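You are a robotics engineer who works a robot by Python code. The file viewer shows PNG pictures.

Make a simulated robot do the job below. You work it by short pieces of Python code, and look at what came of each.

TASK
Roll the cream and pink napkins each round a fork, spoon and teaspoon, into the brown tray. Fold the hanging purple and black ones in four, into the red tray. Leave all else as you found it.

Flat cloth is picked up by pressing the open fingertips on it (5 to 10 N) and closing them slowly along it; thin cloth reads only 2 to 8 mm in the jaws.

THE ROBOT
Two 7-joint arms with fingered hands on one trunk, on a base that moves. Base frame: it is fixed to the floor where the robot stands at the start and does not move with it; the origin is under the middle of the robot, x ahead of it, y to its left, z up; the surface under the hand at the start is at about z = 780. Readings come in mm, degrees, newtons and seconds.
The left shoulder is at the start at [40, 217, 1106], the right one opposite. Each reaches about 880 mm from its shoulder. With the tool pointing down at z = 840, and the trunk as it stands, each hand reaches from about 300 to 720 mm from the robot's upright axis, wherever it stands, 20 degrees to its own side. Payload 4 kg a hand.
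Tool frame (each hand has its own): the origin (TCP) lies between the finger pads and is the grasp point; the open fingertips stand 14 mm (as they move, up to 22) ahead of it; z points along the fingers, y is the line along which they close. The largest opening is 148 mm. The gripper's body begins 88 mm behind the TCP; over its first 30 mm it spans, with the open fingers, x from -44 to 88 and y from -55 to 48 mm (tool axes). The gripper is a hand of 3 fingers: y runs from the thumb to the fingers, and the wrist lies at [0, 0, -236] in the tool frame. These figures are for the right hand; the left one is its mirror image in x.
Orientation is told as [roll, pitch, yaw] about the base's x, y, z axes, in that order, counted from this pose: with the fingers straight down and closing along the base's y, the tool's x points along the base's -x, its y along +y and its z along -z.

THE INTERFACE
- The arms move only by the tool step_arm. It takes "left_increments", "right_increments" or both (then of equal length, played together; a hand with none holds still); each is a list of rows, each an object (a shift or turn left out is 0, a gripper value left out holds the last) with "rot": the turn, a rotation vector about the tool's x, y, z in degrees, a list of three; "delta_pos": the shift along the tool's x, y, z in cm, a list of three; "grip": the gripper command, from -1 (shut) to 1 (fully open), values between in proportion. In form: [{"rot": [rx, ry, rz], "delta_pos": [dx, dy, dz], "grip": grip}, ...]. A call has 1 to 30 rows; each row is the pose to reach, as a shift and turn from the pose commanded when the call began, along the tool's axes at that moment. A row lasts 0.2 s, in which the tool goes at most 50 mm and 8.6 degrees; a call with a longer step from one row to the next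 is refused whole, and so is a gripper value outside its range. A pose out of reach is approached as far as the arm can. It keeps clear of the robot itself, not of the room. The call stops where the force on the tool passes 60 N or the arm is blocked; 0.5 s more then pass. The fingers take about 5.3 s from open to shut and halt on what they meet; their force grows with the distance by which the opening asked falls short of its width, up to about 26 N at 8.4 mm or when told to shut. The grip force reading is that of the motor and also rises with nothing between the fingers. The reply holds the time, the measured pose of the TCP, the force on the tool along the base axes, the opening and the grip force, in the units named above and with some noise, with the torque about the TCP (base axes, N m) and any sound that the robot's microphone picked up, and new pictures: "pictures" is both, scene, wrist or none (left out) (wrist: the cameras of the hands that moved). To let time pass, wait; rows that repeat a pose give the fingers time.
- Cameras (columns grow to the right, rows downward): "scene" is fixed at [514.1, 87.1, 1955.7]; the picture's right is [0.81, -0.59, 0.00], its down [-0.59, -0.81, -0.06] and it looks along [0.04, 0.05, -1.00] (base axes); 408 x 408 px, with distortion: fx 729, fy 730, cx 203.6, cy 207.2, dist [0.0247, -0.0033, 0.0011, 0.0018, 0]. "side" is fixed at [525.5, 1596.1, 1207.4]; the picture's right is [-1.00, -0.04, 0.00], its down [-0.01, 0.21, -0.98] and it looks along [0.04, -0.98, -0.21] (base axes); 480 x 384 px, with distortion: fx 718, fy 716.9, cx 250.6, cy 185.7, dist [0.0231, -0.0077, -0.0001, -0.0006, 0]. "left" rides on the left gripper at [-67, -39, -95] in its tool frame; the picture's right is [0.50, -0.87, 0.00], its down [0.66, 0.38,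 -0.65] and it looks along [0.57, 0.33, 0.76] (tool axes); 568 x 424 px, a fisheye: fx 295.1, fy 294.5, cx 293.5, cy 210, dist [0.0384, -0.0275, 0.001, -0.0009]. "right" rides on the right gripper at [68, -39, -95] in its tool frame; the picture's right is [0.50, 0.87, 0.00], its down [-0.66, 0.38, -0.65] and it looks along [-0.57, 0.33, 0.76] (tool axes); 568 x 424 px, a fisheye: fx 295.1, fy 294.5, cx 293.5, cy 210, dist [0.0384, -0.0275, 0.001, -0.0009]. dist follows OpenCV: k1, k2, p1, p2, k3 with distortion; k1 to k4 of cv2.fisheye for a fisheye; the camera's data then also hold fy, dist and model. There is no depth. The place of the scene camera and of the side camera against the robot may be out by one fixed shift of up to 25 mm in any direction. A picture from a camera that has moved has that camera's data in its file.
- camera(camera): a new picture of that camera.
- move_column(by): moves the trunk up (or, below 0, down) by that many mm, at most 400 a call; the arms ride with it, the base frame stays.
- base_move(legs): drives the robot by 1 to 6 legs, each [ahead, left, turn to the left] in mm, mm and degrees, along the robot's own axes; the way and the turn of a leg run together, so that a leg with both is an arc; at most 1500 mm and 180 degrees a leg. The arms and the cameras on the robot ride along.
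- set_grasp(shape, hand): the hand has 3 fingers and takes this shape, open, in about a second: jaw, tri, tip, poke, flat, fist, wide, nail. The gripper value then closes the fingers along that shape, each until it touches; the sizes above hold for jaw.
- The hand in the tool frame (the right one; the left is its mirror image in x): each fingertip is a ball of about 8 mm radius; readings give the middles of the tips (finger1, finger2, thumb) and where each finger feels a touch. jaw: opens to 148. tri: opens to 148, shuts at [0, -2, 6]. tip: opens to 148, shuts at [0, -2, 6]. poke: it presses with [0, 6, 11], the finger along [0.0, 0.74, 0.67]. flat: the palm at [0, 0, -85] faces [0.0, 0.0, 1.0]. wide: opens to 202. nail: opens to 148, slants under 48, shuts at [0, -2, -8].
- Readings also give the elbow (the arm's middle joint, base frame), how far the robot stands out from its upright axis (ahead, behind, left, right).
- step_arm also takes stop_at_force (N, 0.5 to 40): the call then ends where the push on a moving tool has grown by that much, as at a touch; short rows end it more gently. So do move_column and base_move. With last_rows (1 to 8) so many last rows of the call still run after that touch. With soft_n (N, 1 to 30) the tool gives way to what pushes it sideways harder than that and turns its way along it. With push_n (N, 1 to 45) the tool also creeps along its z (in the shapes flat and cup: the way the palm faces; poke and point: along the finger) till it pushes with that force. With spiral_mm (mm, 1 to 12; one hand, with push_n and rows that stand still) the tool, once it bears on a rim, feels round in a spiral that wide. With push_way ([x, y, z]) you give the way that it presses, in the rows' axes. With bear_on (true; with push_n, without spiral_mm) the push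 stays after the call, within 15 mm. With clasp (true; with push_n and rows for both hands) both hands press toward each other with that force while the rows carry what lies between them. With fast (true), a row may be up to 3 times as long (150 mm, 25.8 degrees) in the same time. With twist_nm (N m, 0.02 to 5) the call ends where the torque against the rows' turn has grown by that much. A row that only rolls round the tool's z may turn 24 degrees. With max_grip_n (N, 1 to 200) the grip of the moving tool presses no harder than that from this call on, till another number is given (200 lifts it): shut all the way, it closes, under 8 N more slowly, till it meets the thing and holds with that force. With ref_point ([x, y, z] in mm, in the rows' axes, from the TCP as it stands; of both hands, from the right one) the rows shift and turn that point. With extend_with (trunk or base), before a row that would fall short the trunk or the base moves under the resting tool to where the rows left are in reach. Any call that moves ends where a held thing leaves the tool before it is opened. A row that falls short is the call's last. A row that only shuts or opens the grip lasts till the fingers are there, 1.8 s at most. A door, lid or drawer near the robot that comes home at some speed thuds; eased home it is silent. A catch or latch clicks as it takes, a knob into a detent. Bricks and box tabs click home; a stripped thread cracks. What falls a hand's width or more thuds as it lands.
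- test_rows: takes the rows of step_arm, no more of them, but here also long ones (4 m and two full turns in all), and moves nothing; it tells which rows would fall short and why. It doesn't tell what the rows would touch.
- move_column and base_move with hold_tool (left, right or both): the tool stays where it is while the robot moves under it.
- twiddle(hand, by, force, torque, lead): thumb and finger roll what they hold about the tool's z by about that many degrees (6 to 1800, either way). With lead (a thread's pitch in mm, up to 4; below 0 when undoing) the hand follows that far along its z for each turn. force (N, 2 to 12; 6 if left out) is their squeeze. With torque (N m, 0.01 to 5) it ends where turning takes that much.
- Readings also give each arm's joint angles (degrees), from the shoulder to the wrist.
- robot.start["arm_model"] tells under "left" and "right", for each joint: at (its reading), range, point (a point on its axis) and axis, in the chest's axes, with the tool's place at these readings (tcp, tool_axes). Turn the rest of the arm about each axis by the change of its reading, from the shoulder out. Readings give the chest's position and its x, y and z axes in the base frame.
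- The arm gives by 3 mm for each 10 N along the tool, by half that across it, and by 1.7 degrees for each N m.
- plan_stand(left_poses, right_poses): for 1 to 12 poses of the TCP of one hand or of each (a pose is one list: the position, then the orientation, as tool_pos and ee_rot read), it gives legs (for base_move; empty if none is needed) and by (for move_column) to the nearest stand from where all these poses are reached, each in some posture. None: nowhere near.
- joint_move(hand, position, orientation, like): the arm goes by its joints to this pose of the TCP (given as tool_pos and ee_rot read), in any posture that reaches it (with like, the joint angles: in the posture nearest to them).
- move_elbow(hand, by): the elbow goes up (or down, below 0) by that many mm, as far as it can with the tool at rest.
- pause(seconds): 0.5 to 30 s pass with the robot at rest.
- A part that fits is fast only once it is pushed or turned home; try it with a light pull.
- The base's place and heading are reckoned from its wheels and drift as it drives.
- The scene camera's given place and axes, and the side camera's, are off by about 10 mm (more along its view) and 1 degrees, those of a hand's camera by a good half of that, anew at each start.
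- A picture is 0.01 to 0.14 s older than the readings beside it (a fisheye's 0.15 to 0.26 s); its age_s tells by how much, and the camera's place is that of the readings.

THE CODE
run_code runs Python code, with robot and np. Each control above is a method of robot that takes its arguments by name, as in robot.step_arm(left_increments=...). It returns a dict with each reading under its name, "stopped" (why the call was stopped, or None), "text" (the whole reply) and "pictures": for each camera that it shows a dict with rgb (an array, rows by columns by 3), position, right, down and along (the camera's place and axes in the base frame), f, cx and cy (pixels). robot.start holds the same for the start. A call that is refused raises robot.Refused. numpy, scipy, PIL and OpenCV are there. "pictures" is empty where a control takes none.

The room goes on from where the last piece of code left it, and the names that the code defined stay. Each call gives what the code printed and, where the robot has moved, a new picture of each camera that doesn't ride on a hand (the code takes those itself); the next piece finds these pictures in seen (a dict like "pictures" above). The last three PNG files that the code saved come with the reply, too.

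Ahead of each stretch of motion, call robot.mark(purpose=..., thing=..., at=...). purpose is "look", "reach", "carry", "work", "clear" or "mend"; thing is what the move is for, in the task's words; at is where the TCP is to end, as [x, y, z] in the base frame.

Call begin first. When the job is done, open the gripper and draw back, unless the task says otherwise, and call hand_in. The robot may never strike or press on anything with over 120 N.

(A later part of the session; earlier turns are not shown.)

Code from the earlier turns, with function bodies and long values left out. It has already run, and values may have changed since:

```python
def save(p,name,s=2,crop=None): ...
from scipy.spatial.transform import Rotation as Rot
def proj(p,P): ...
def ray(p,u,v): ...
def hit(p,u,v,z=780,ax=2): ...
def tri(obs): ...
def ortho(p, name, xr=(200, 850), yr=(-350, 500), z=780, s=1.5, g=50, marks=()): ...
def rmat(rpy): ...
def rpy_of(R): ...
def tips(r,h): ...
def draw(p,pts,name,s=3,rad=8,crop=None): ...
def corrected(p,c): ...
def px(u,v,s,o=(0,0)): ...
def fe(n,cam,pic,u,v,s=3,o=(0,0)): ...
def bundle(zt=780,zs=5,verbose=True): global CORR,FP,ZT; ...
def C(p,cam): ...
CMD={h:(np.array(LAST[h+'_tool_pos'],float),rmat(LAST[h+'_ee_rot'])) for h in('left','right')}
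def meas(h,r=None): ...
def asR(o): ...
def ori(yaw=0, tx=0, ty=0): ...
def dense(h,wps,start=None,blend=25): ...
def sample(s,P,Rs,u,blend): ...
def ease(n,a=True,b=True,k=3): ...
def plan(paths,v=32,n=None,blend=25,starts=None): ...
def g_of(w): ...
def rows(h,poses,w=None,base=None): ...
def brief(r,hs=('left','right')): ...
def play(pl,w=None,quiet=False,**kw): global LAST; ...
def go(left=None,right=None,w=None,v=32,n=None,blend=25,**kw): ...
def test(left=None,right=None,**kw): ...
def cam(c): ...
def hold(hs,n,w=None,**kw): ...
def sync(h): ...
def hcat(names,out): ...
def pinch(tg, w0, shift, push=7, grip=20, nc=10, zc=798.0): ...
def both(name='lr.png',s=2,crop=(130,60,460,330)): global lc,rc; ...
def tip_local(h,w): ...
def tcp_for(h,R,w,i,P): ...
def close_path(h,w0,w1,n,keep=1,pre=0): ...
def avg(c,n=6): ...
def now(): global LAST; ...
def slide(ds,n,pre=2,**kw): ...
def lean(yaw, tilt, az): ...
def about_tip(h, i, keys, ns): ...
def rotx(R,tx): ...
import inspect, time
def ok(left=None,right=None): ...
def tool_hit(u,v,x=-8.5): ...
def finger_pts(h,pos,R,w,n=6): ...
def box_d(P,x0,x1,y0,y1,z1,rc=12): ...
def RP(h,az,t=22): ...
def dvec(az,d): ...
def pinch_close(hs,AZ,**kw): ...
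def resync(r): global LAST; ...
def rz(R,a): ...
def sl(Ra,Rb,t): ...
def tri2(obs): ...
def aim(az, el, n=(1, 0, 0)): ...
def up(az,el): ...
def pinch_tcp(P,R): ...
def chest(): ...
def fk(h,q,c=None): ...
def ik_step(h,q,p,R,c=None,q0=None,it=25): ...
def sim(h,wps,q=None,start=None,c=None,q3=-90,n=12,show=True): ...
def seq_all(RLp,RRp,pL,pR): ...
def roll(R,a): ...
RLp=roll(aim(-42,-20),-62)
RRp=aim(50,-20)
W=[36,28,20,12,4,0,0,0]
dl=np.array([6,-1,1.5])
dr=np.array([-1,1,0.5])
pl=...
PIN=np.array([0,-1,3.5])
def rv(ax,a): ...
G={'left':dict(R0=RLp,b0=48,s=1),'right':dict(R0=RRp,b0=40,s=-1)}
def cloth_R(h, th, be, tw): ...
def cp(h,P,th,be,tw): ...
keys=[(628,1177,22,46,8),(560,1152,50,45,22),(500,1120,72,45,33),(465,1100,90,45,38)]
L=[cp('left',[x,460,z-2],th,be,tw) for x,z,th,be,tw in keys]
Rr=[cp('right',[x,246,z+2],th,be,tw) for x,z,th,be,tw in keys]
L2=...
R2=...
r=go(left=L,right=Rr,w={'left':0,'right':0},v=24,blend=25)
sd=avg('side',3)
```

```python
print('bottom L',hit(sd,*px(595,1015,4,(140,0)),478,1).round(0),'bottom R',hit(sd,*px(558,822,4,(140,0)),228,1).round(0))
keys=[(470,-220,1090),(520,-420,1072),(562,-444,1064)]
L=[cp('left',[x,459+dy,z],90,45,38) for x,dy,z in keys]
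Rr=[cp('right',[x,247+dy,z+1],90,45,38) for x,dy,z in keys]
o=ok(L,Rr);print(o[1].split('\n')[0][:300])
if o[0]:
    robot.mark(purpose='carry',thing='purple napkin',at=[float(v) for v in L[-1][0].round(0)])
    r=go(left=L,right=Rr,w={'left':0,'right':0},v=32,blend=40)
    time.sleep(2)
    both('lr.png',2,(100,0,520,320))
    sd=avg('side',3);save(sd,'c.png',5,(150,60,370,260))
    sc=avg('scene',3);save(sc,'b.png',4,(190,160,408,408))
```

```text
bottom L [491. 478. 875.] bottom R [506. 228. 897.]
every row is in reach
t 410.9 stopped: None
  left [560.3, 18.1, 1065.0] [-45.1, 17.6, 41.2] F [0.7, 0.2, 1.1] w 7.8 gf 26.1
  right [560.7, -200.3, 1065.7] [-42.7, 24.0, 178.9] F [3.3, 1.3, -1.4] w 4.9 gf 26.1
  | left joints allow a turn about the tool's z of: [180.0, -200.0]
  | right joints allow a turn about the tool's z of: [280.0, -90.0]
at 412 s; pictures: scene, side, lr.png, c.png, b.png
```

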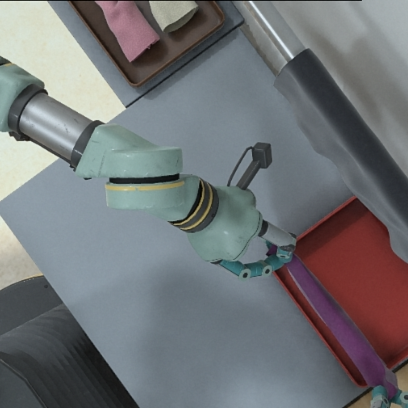

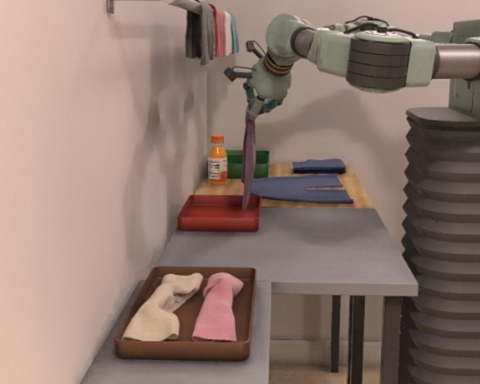

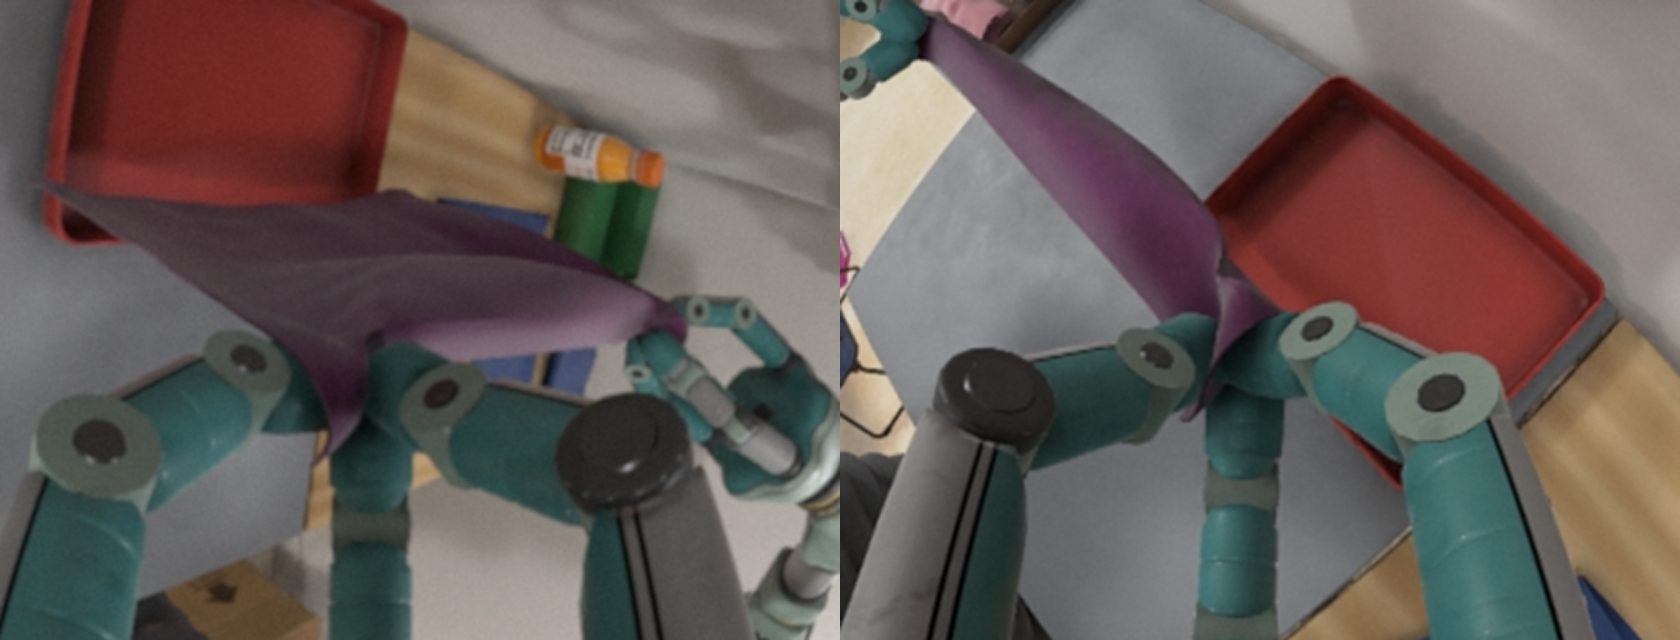

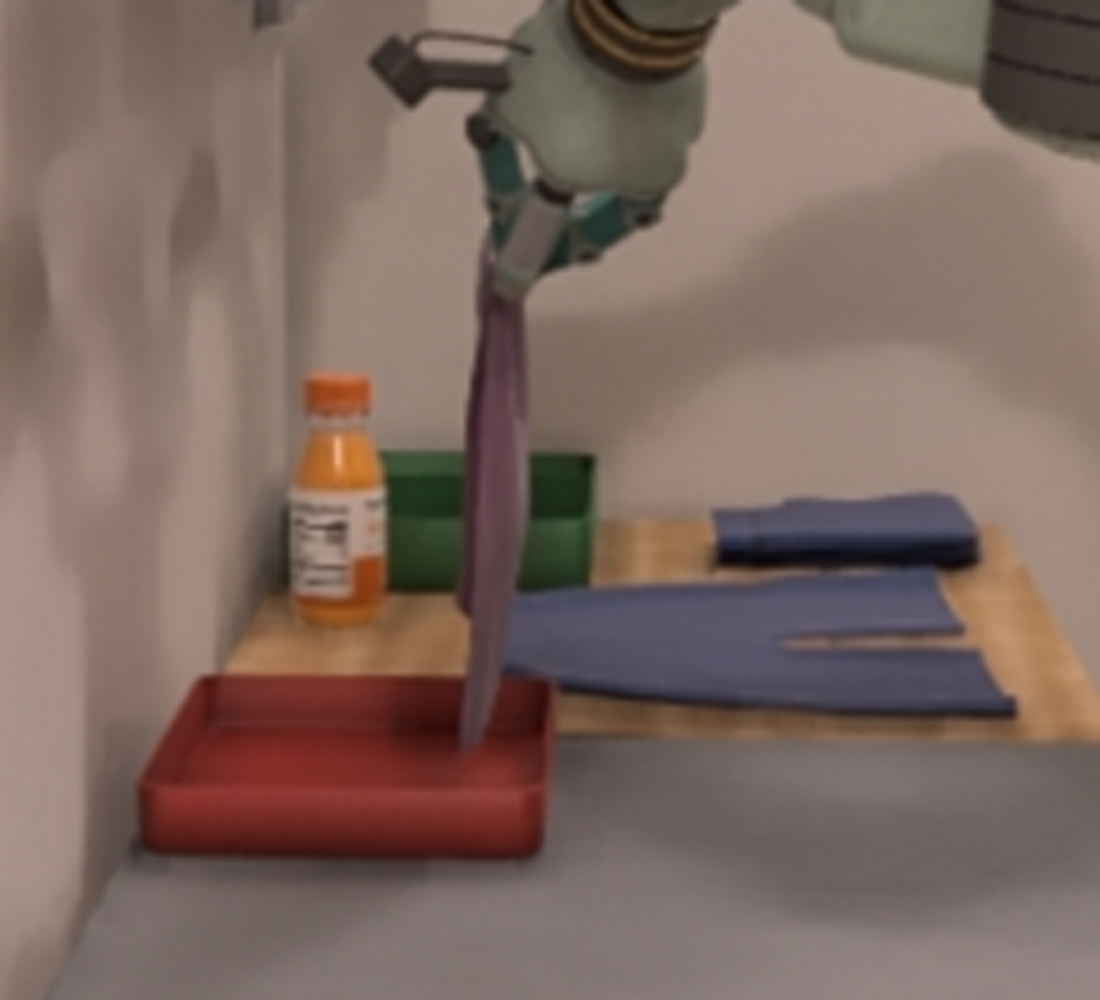

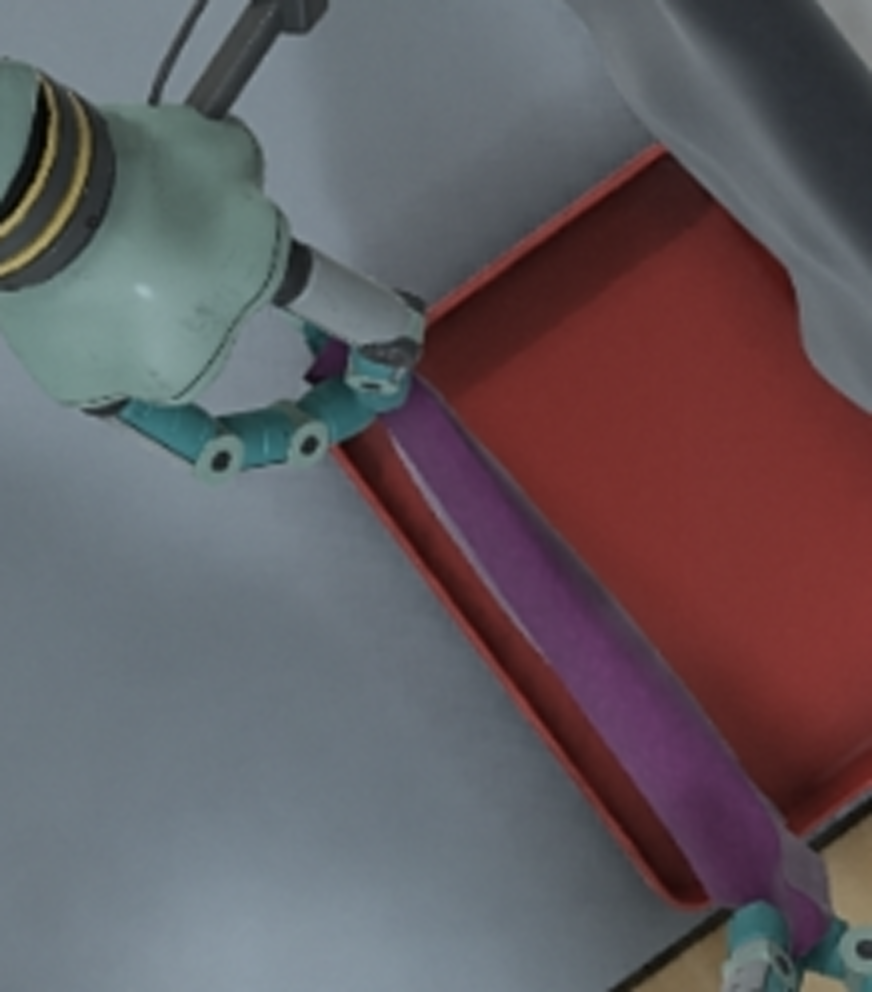

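```python
lc=avg('left',4);rc=avg('right',4);sd=avg('side',6)
save(lc,'a.png',5,(95,50,345,150));save(sd,'c.png',12,(215,160,275,225))
print('hem L',tri2([(lc,px(28,183,2,(100,0))),(sd,px(465,752,5,(150,60)))]))
print('hem R',tri2([(lc,px(405,190,2,(100,0))),(sd,px(460,605,5,(150,60)))]))
ortho(rc,'b.png',(530,770),(-280,30),816,3,g=10)
```

```text
hem L (array([587.7055828 ,  20.2657188 , 836.79857963]), [0.0, 0.0])
hem R (array([ 604.01606811, -237.02263944,  854.02148268]), [0.9, 0.9])
at 412 s; pictures: a.png, c.png, b.png
```

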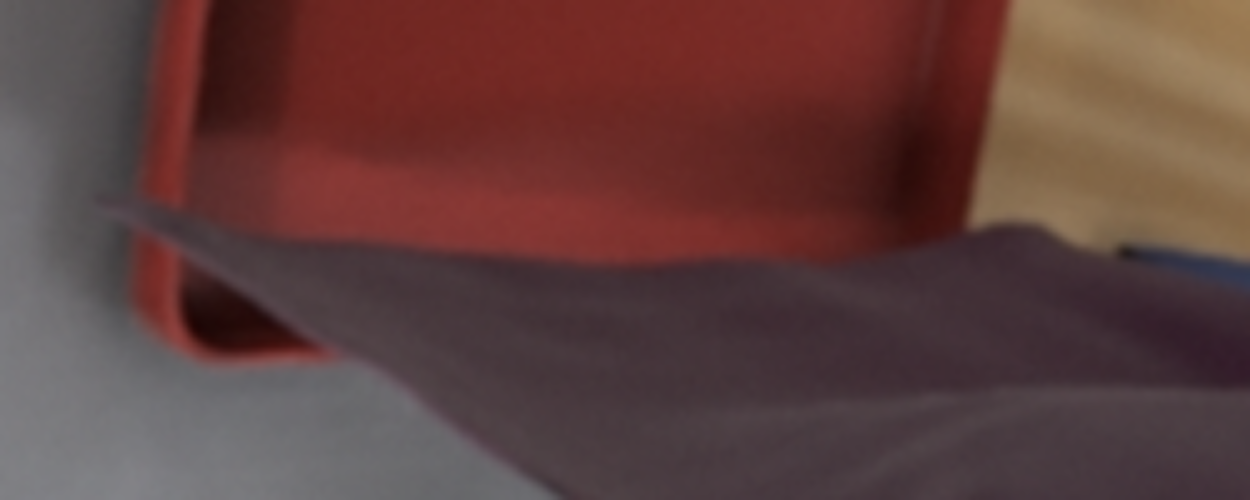

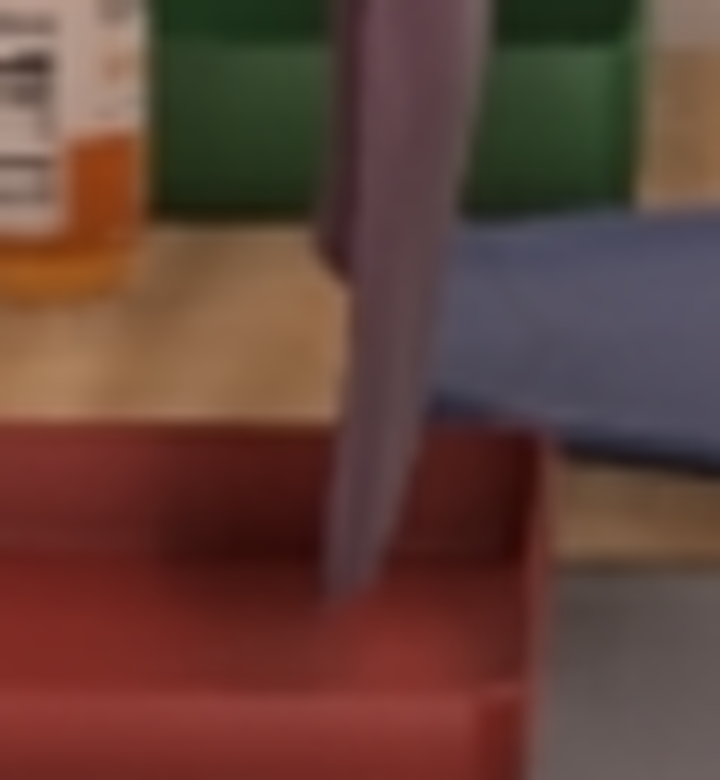

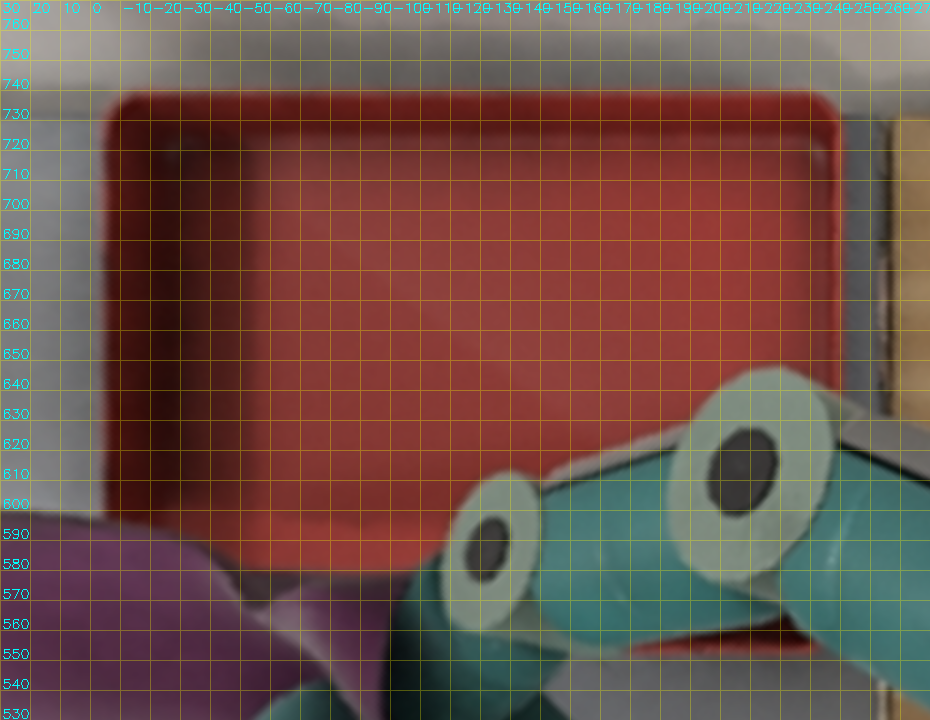

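```python
def two(keys,yl,yr,dzr=0):
    return ([cp('left',[k[0],yl,k[1]],*(k[2:] or (90,45,38))) for k in keys],[cp('right',[k[0],yr,k[1]+dzr],*(k[2:] or (90,45,38))) for k in keys])
L,Rr=two([(548,1047),(566,1014),(598,998),(632,962)],21,-191,-13)
o=ok(L,Rr);print(o[1].split('\n')[0][:300])
if o[0]:
    robot.mark(purpose='work',thing='purple napkin',at=[float(v) for v in L[-1][0].round(0)])
    r=go(left=L,right=Rr,w={'left':0,'right':0},v=14,blend=12)
    both('lr.png',2,(80,0,520,320))
    sd=avg('side',3);save(sd,'c.png',7,(160,110,310,245))
    sc=avg('scene',3);ortho(sc,'b.png',(520,760),(-270,70),790,3,g=20)
```

```text
every row is in reach
t 415.1 stopped: None
  left [630.5, 23.8, 962.8] [-45.1, 17.6, 41.1] F [1.2, 0.2, 1.7] w 7.8 gf 25.9
  right [631.1, -194.6, 950.2] [-42.7, 24.0, 178.9] F [3.2, 1.4, -1.8] w 4.9 gf 26.1
  | left joints allow a turn about the tool's z of: [160.0, -220.0]
  | right joints allow a turn about the tool's z of: [310.0, -70.0]
at 417 s; pictures: scene, side, lr.png, c.png, b.png
```

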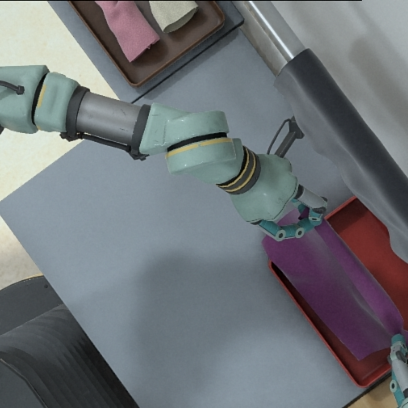

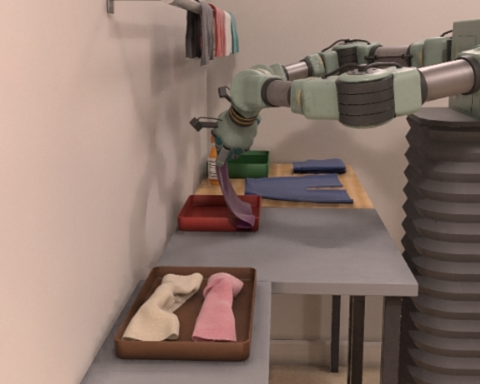

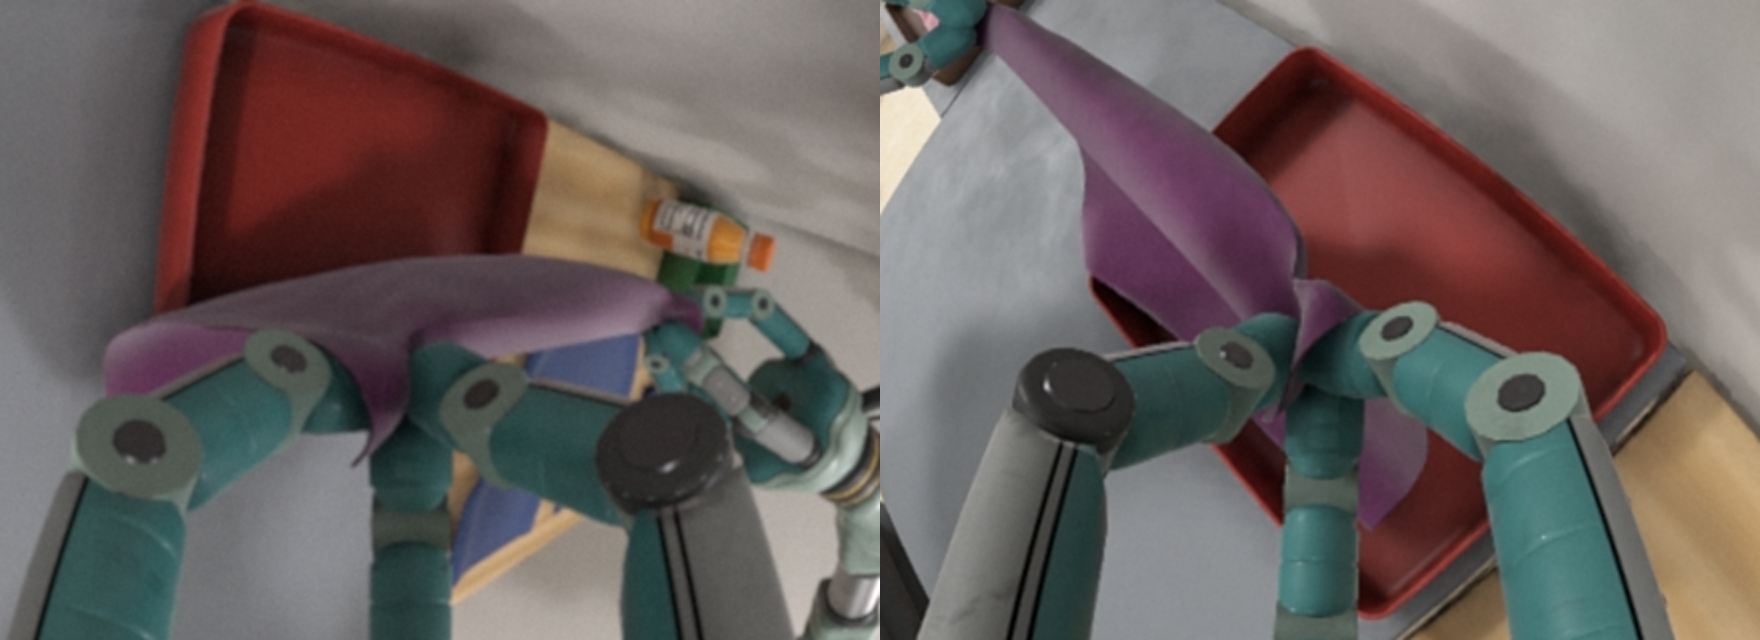

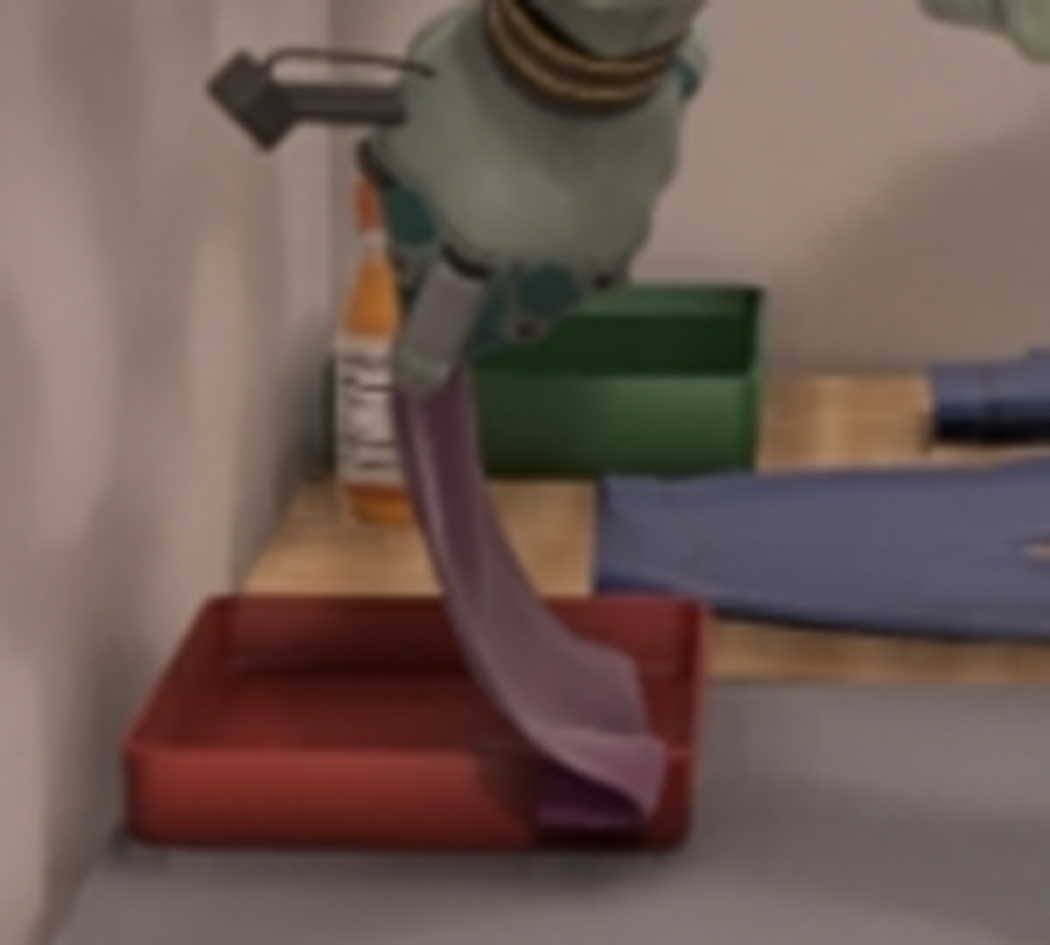

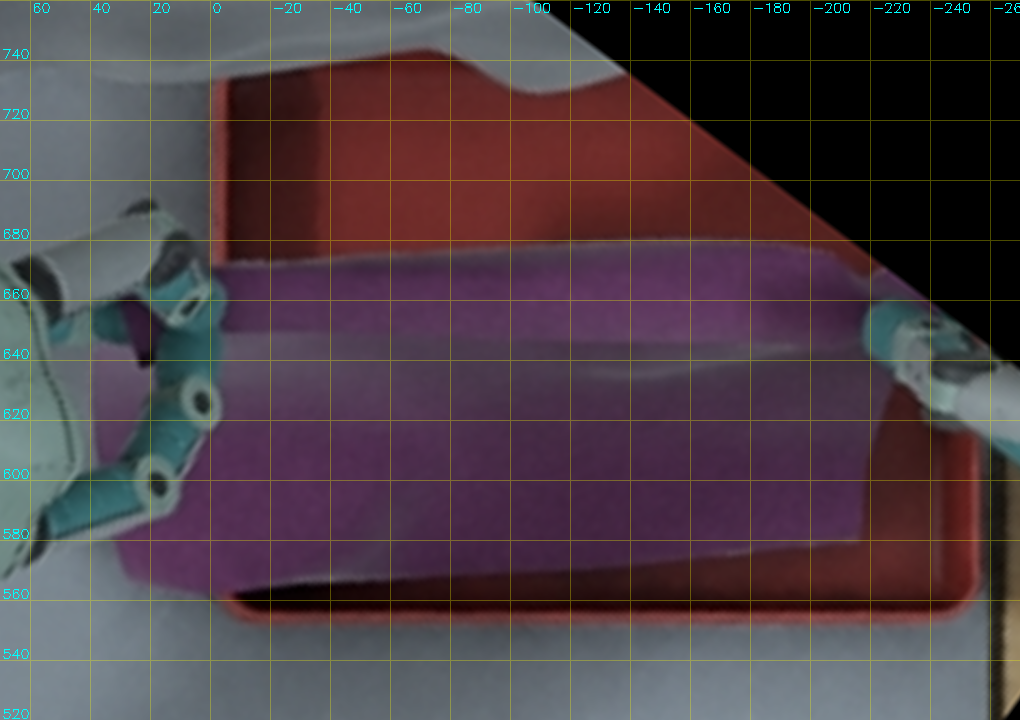

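```python
L=[cp('left',[672,21,948],90,45,40),cp('left',[703,21,908],90,45,44)]
Rr=[cp('right',[664,-191,934],90,45,40),cp('right',[698,-191,893],90,45,46)]
o=ok(L,Rr);print(o[1].split('\n')[0][:300])
if o[0]:
    robot.mark(purpose='work',thing='purple napkin',at=[float(v) for v in L[-1][0].round(0)])
    r=go(left=L,right=Rr,w={'left':0,'right':0},v=16,blend=15)
    both('lr.png',2,(80,40,520,380))
    sd=avg('side',3);save(sd,'c.png',7,(160,110,310,245))
    sc=avg('scene',3);ortho(sc,'b.png',(520,760),(-270,70),790,3,g=20)
```

```text
every row is in reach
t 419.8 stopped: None
  left [701.4, 23.2, 908.7] [-48.2, 14.8, 44.4] F [1.2, 0.3, 1.8] w 7.8 gf 25.9
  right [697.0, -194.0, 893.9] [-43.1, 29.5, 173.2] F [3.8, 1.8, -1.3] w 4.9 gf 26.0
  | left joints allow a turn about the tool's z of: [150.0, -220.0]
  | right joints allow a turn about the tool's z of: [320.0, -70.0]
at 420 s; pictures: scene, side, lr.png, c.png, b.png
```

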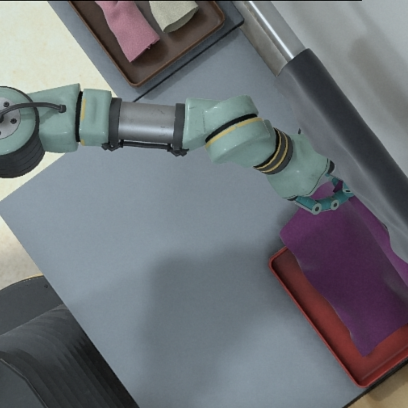

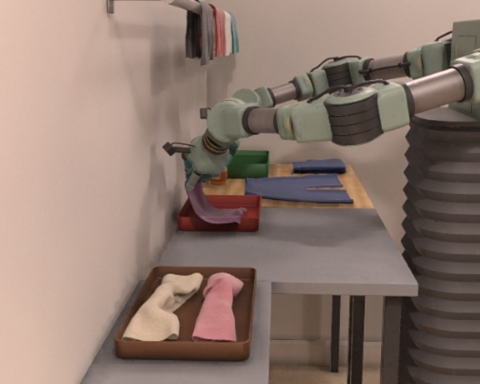

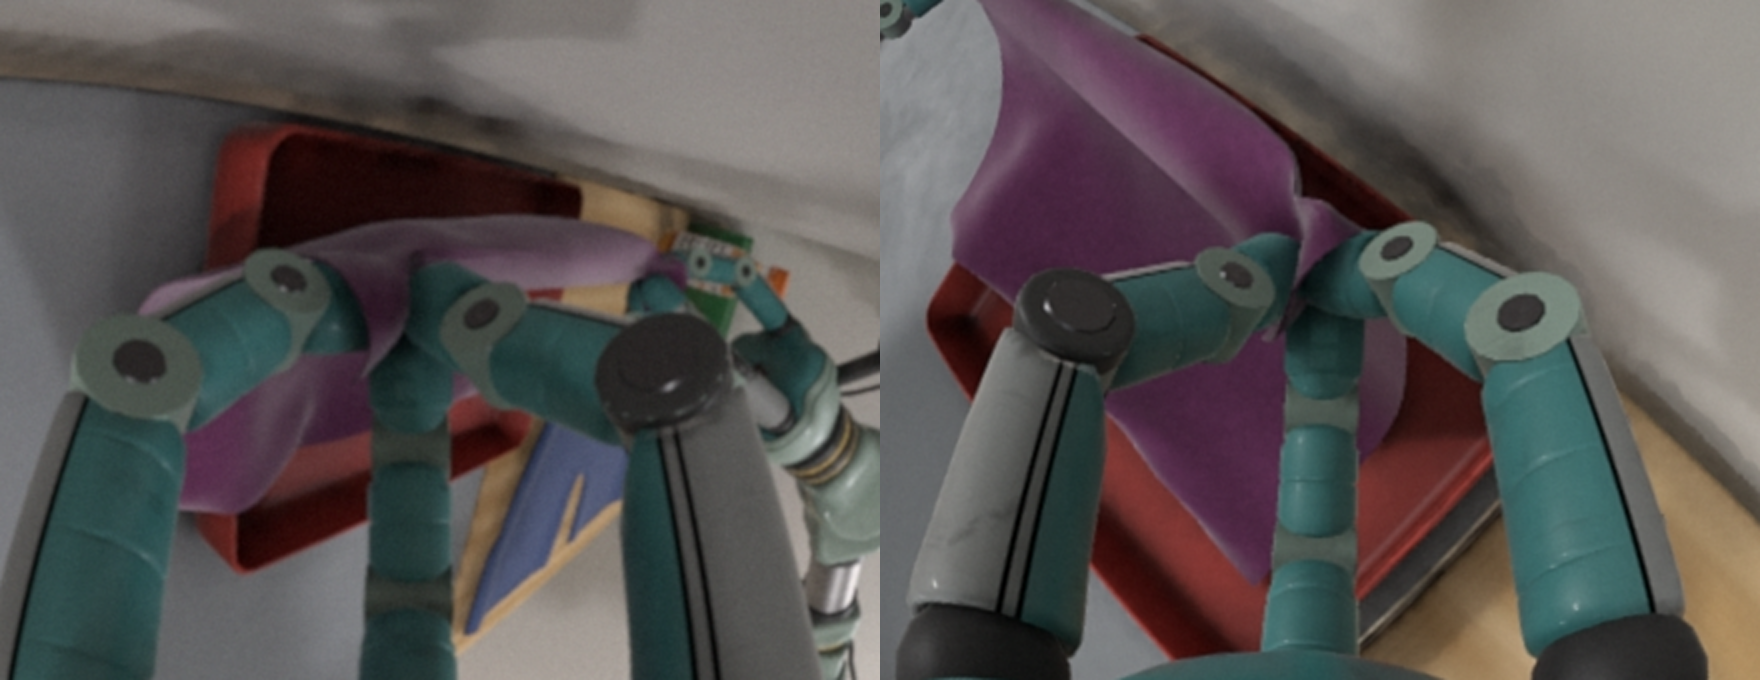

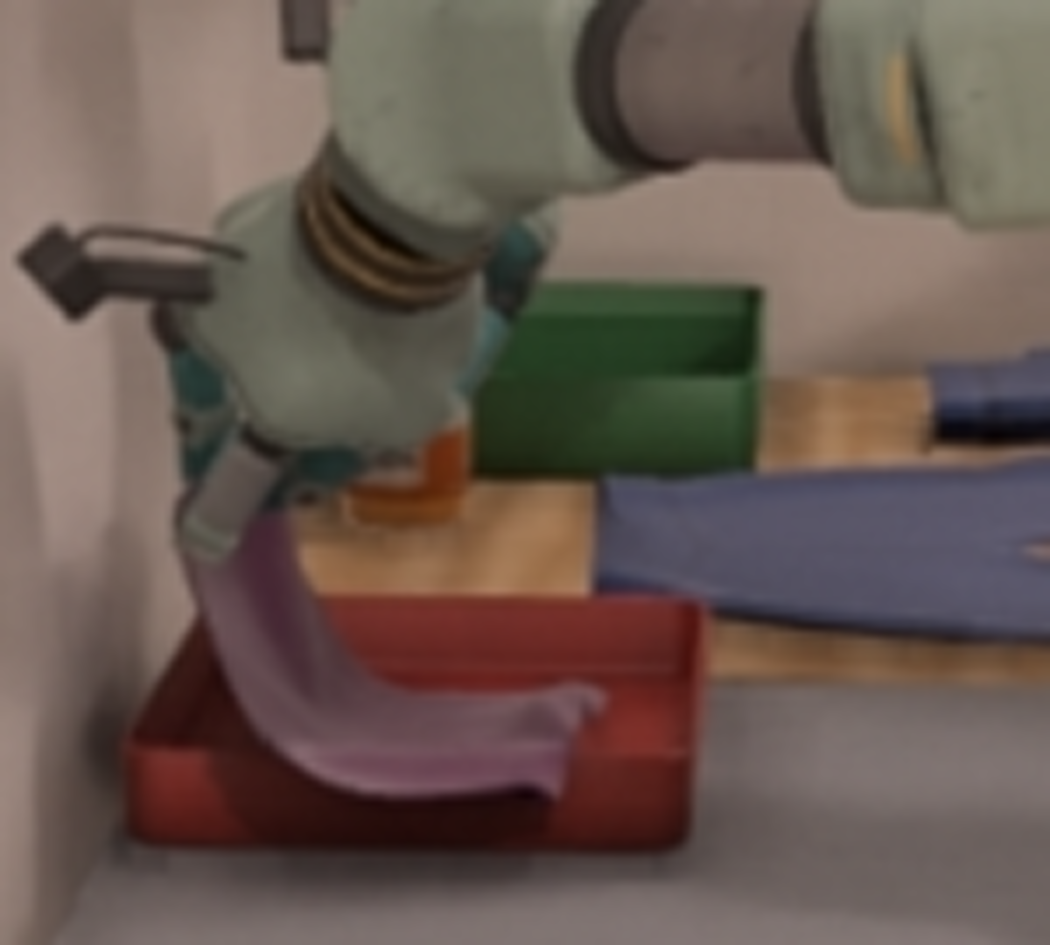

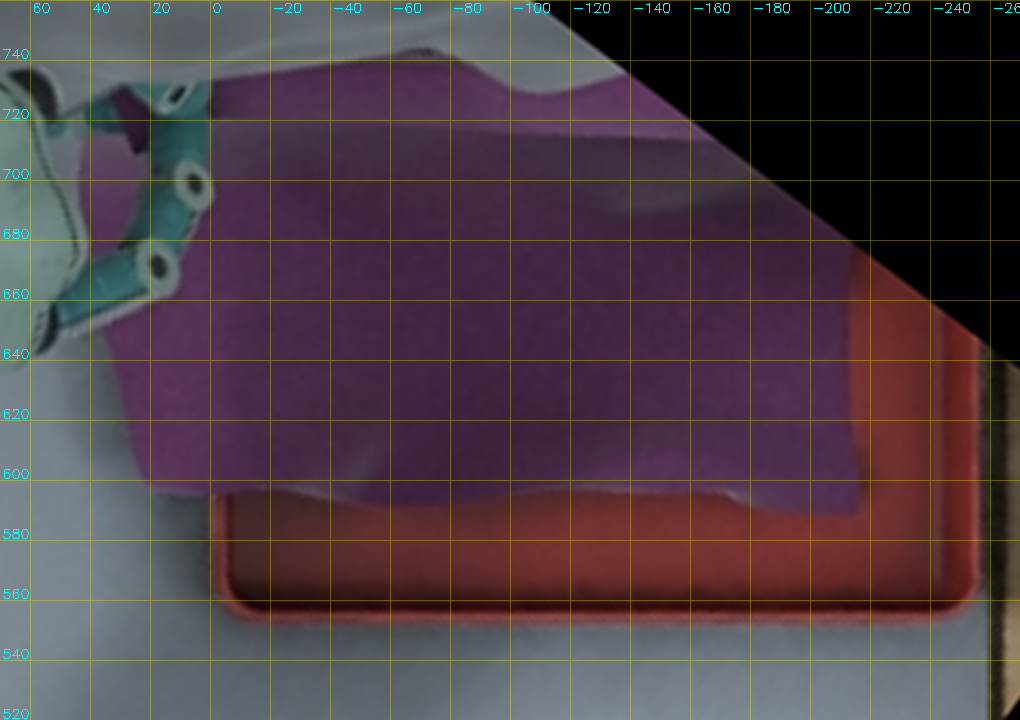

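```python
def wall_d(P):
    # distance to the red tray's walls (thin, rim at 816)
    x0,x1,y0,y1=553.5,737,-248.5,-0.5
    ins=np.minimum(np.minimum(P[:,0]-x0,x1-P[:,0]),np.minimum(P[:,1]-y0,y1-P[:,1]))
    out=np.hypot(np.maximum(np.maximum(x0-P[:,0],P[:,0]-x1),0),np.maximum(np.maximum(y0-P[:,1],P[:,1]-y1),0))
    dh=np.where(ins>0,ins,out)-2.5
    return np.hypot(np.maximum(dh,0),np.maximum(P[:,2]-816,0))
def clr(h,pose,w):
    P=finger_pts(h,pose[0],pose[1],w);return round(float(wall_d(P).min()-9),1),round(float(P[:,2].min()-9),1)
L=[cp('left',[668,18,903],90,48,38),cp('left',[632,14,876],90,54,30),cp('left',[611,11,838],90,60,24)]
Rr=[cp('right',[662,-193,884],90,50,38),cp('right',[623,-196,850],90,60,28),cp('right',[602,-199,810],90,68,20)]
print([clr('left',p,w_) for p in L for w_ in (6,24)]);print([clr('right',p,w_) for p in Rr for w_ in (6,24)])
o=ok(L,Rr);print(o[1].split('\n')[0][:300])
if o[0]:
    robot.mark(purpose='work',thing='purple napkin',at=[float(v) for v in L[-1][0].round(0)])
    r=go(left=L,right=Rr,w={'left':0,'right':0},v=18,blend=15)
    both('lr.png',2,(80,40,520,380))
    sd=avg('side',3);save(sd,'c.png',7,(160,110,310,245))
    sc=avg('scene',3);ortho(sc,'b.png',(520,760),(-270,70),795,3,g=20)
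```

```text
[(72.9, 885.6), (70.4, 880.6), (46.6, 859.0), (45.5, 854.4), (11.8, 821.6), (11.6, 817.5)]
[(62.3, 865.9), (58.1, 860.3), (37.8, 833.7), (32.9, 829.7), (8.7, 795.4), (5.0, 793.0)]
every row is in reach
t 422.8 stopped: None
  left [610.1, 12.8, 839.8] [-26.1, 16.8, 38.3] F [0.9, -1.2, 1.4] w 7.8 gf 25.9
  right [603.1, -201.0, 812.6] [-21.5, 6.2, -165.3] F [2.0, 2.3, 0.1] w 4.9 gf 25.9
  | left joints allow a turn about the tool's z of: [140.0, -200.0]
  | right joints allow a turn about the tool's z of: [290.0, -60.0]
at 423 s; pictures: scene, side, lr.png, c.png, b.png
```

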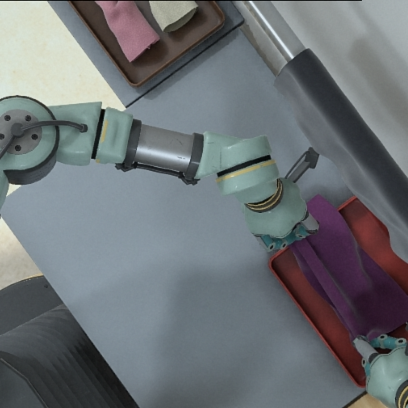

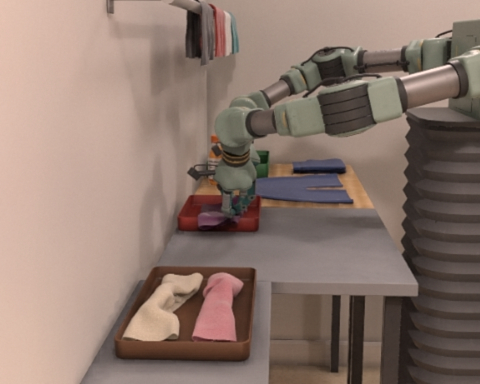

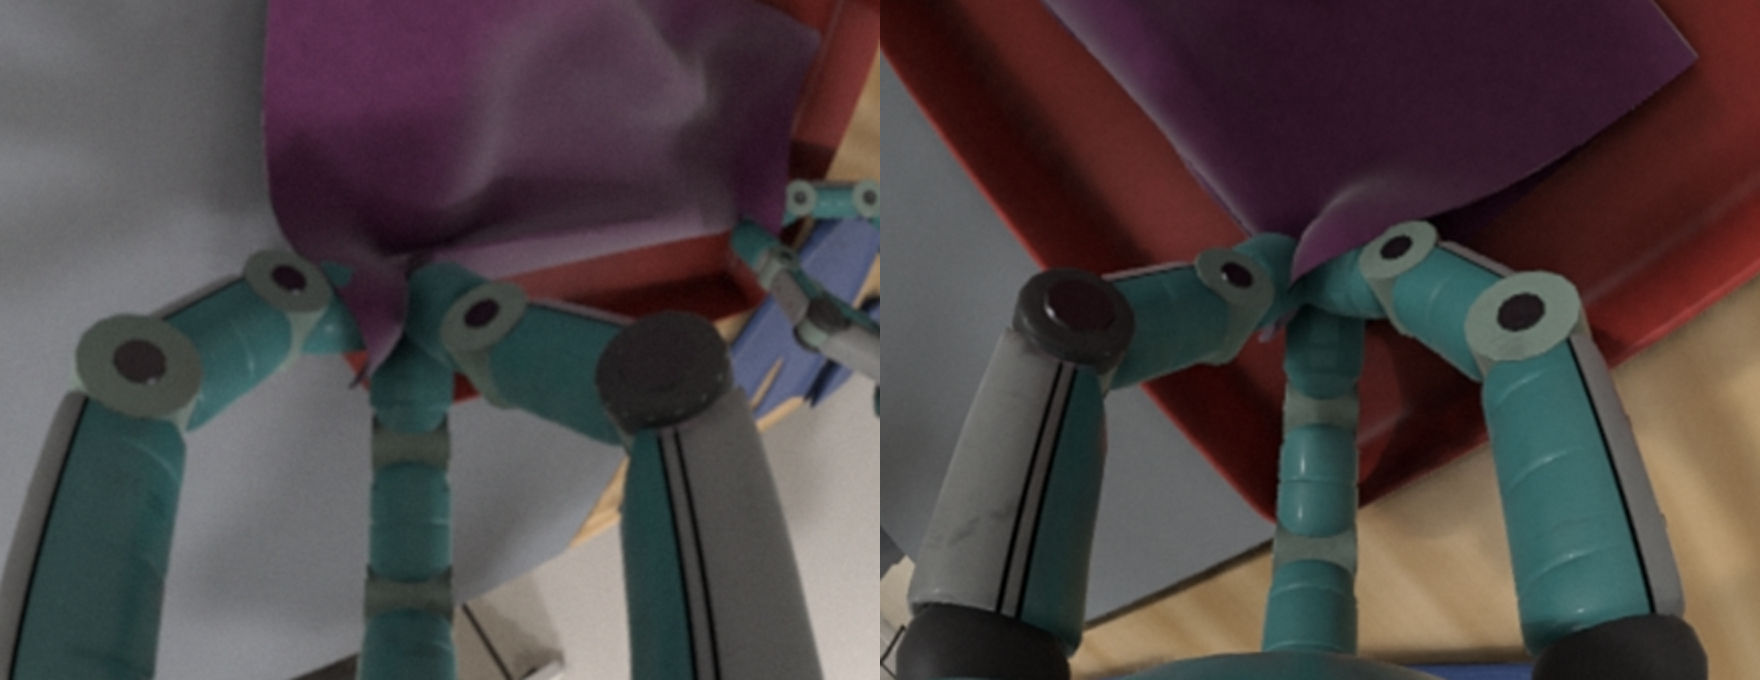

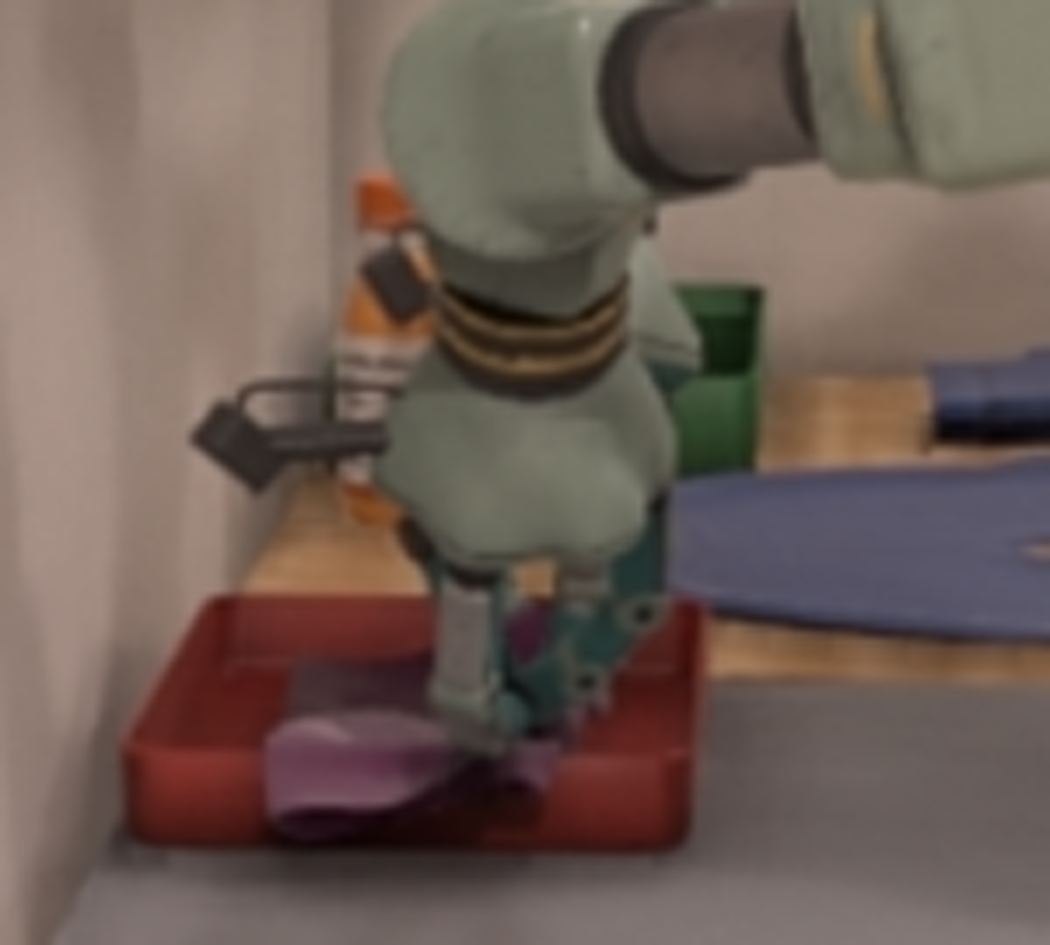

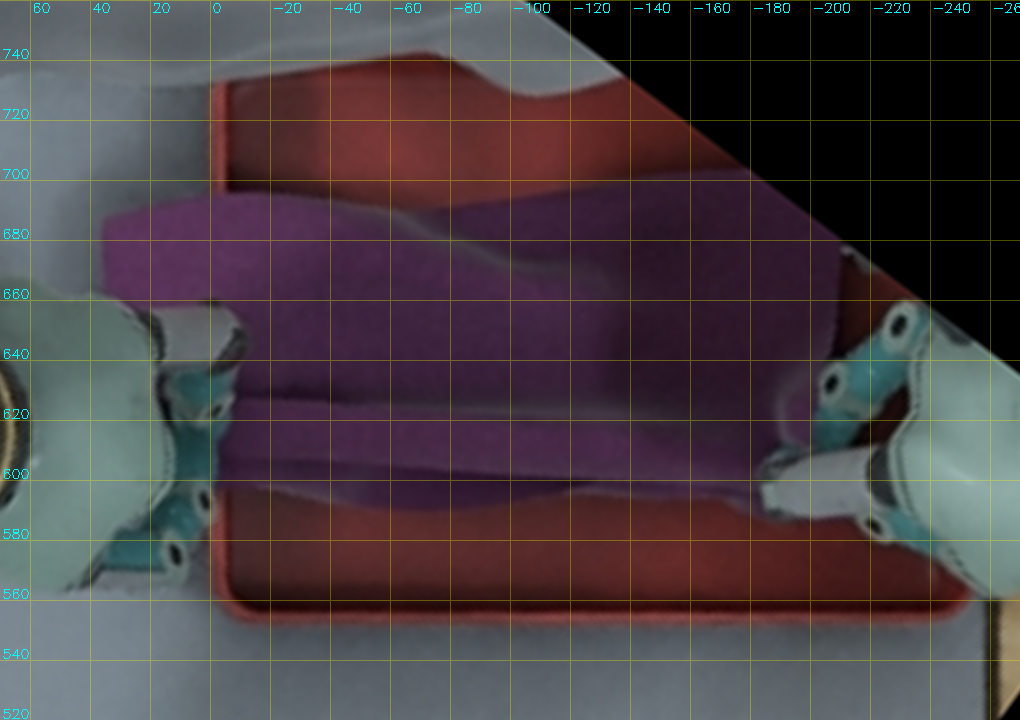

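```python
sd=avg('side',10);im=sd['rgb'].astype(float);save((255*(im/255)**0.6).astype(np.uint8),'c.png',16,(190,195,250,238))
rc=avg('right',6);lc=avg('left',6)
save((255*(rc['rgb']/255)**0.6).astype(np.uint8),'a.png',3,(100,0,540,300))
sc=avg('scene',10);s2=dict(sc);s2['rgb']=(255*(sc['rgb']/255)**0.6).astype(np.uint8);ortho(s2,'b.png',(550,740),(-240,60),790,4.5,g=0)
```

```text
at 423 s; pictures: c.png, a.png, b.png
```

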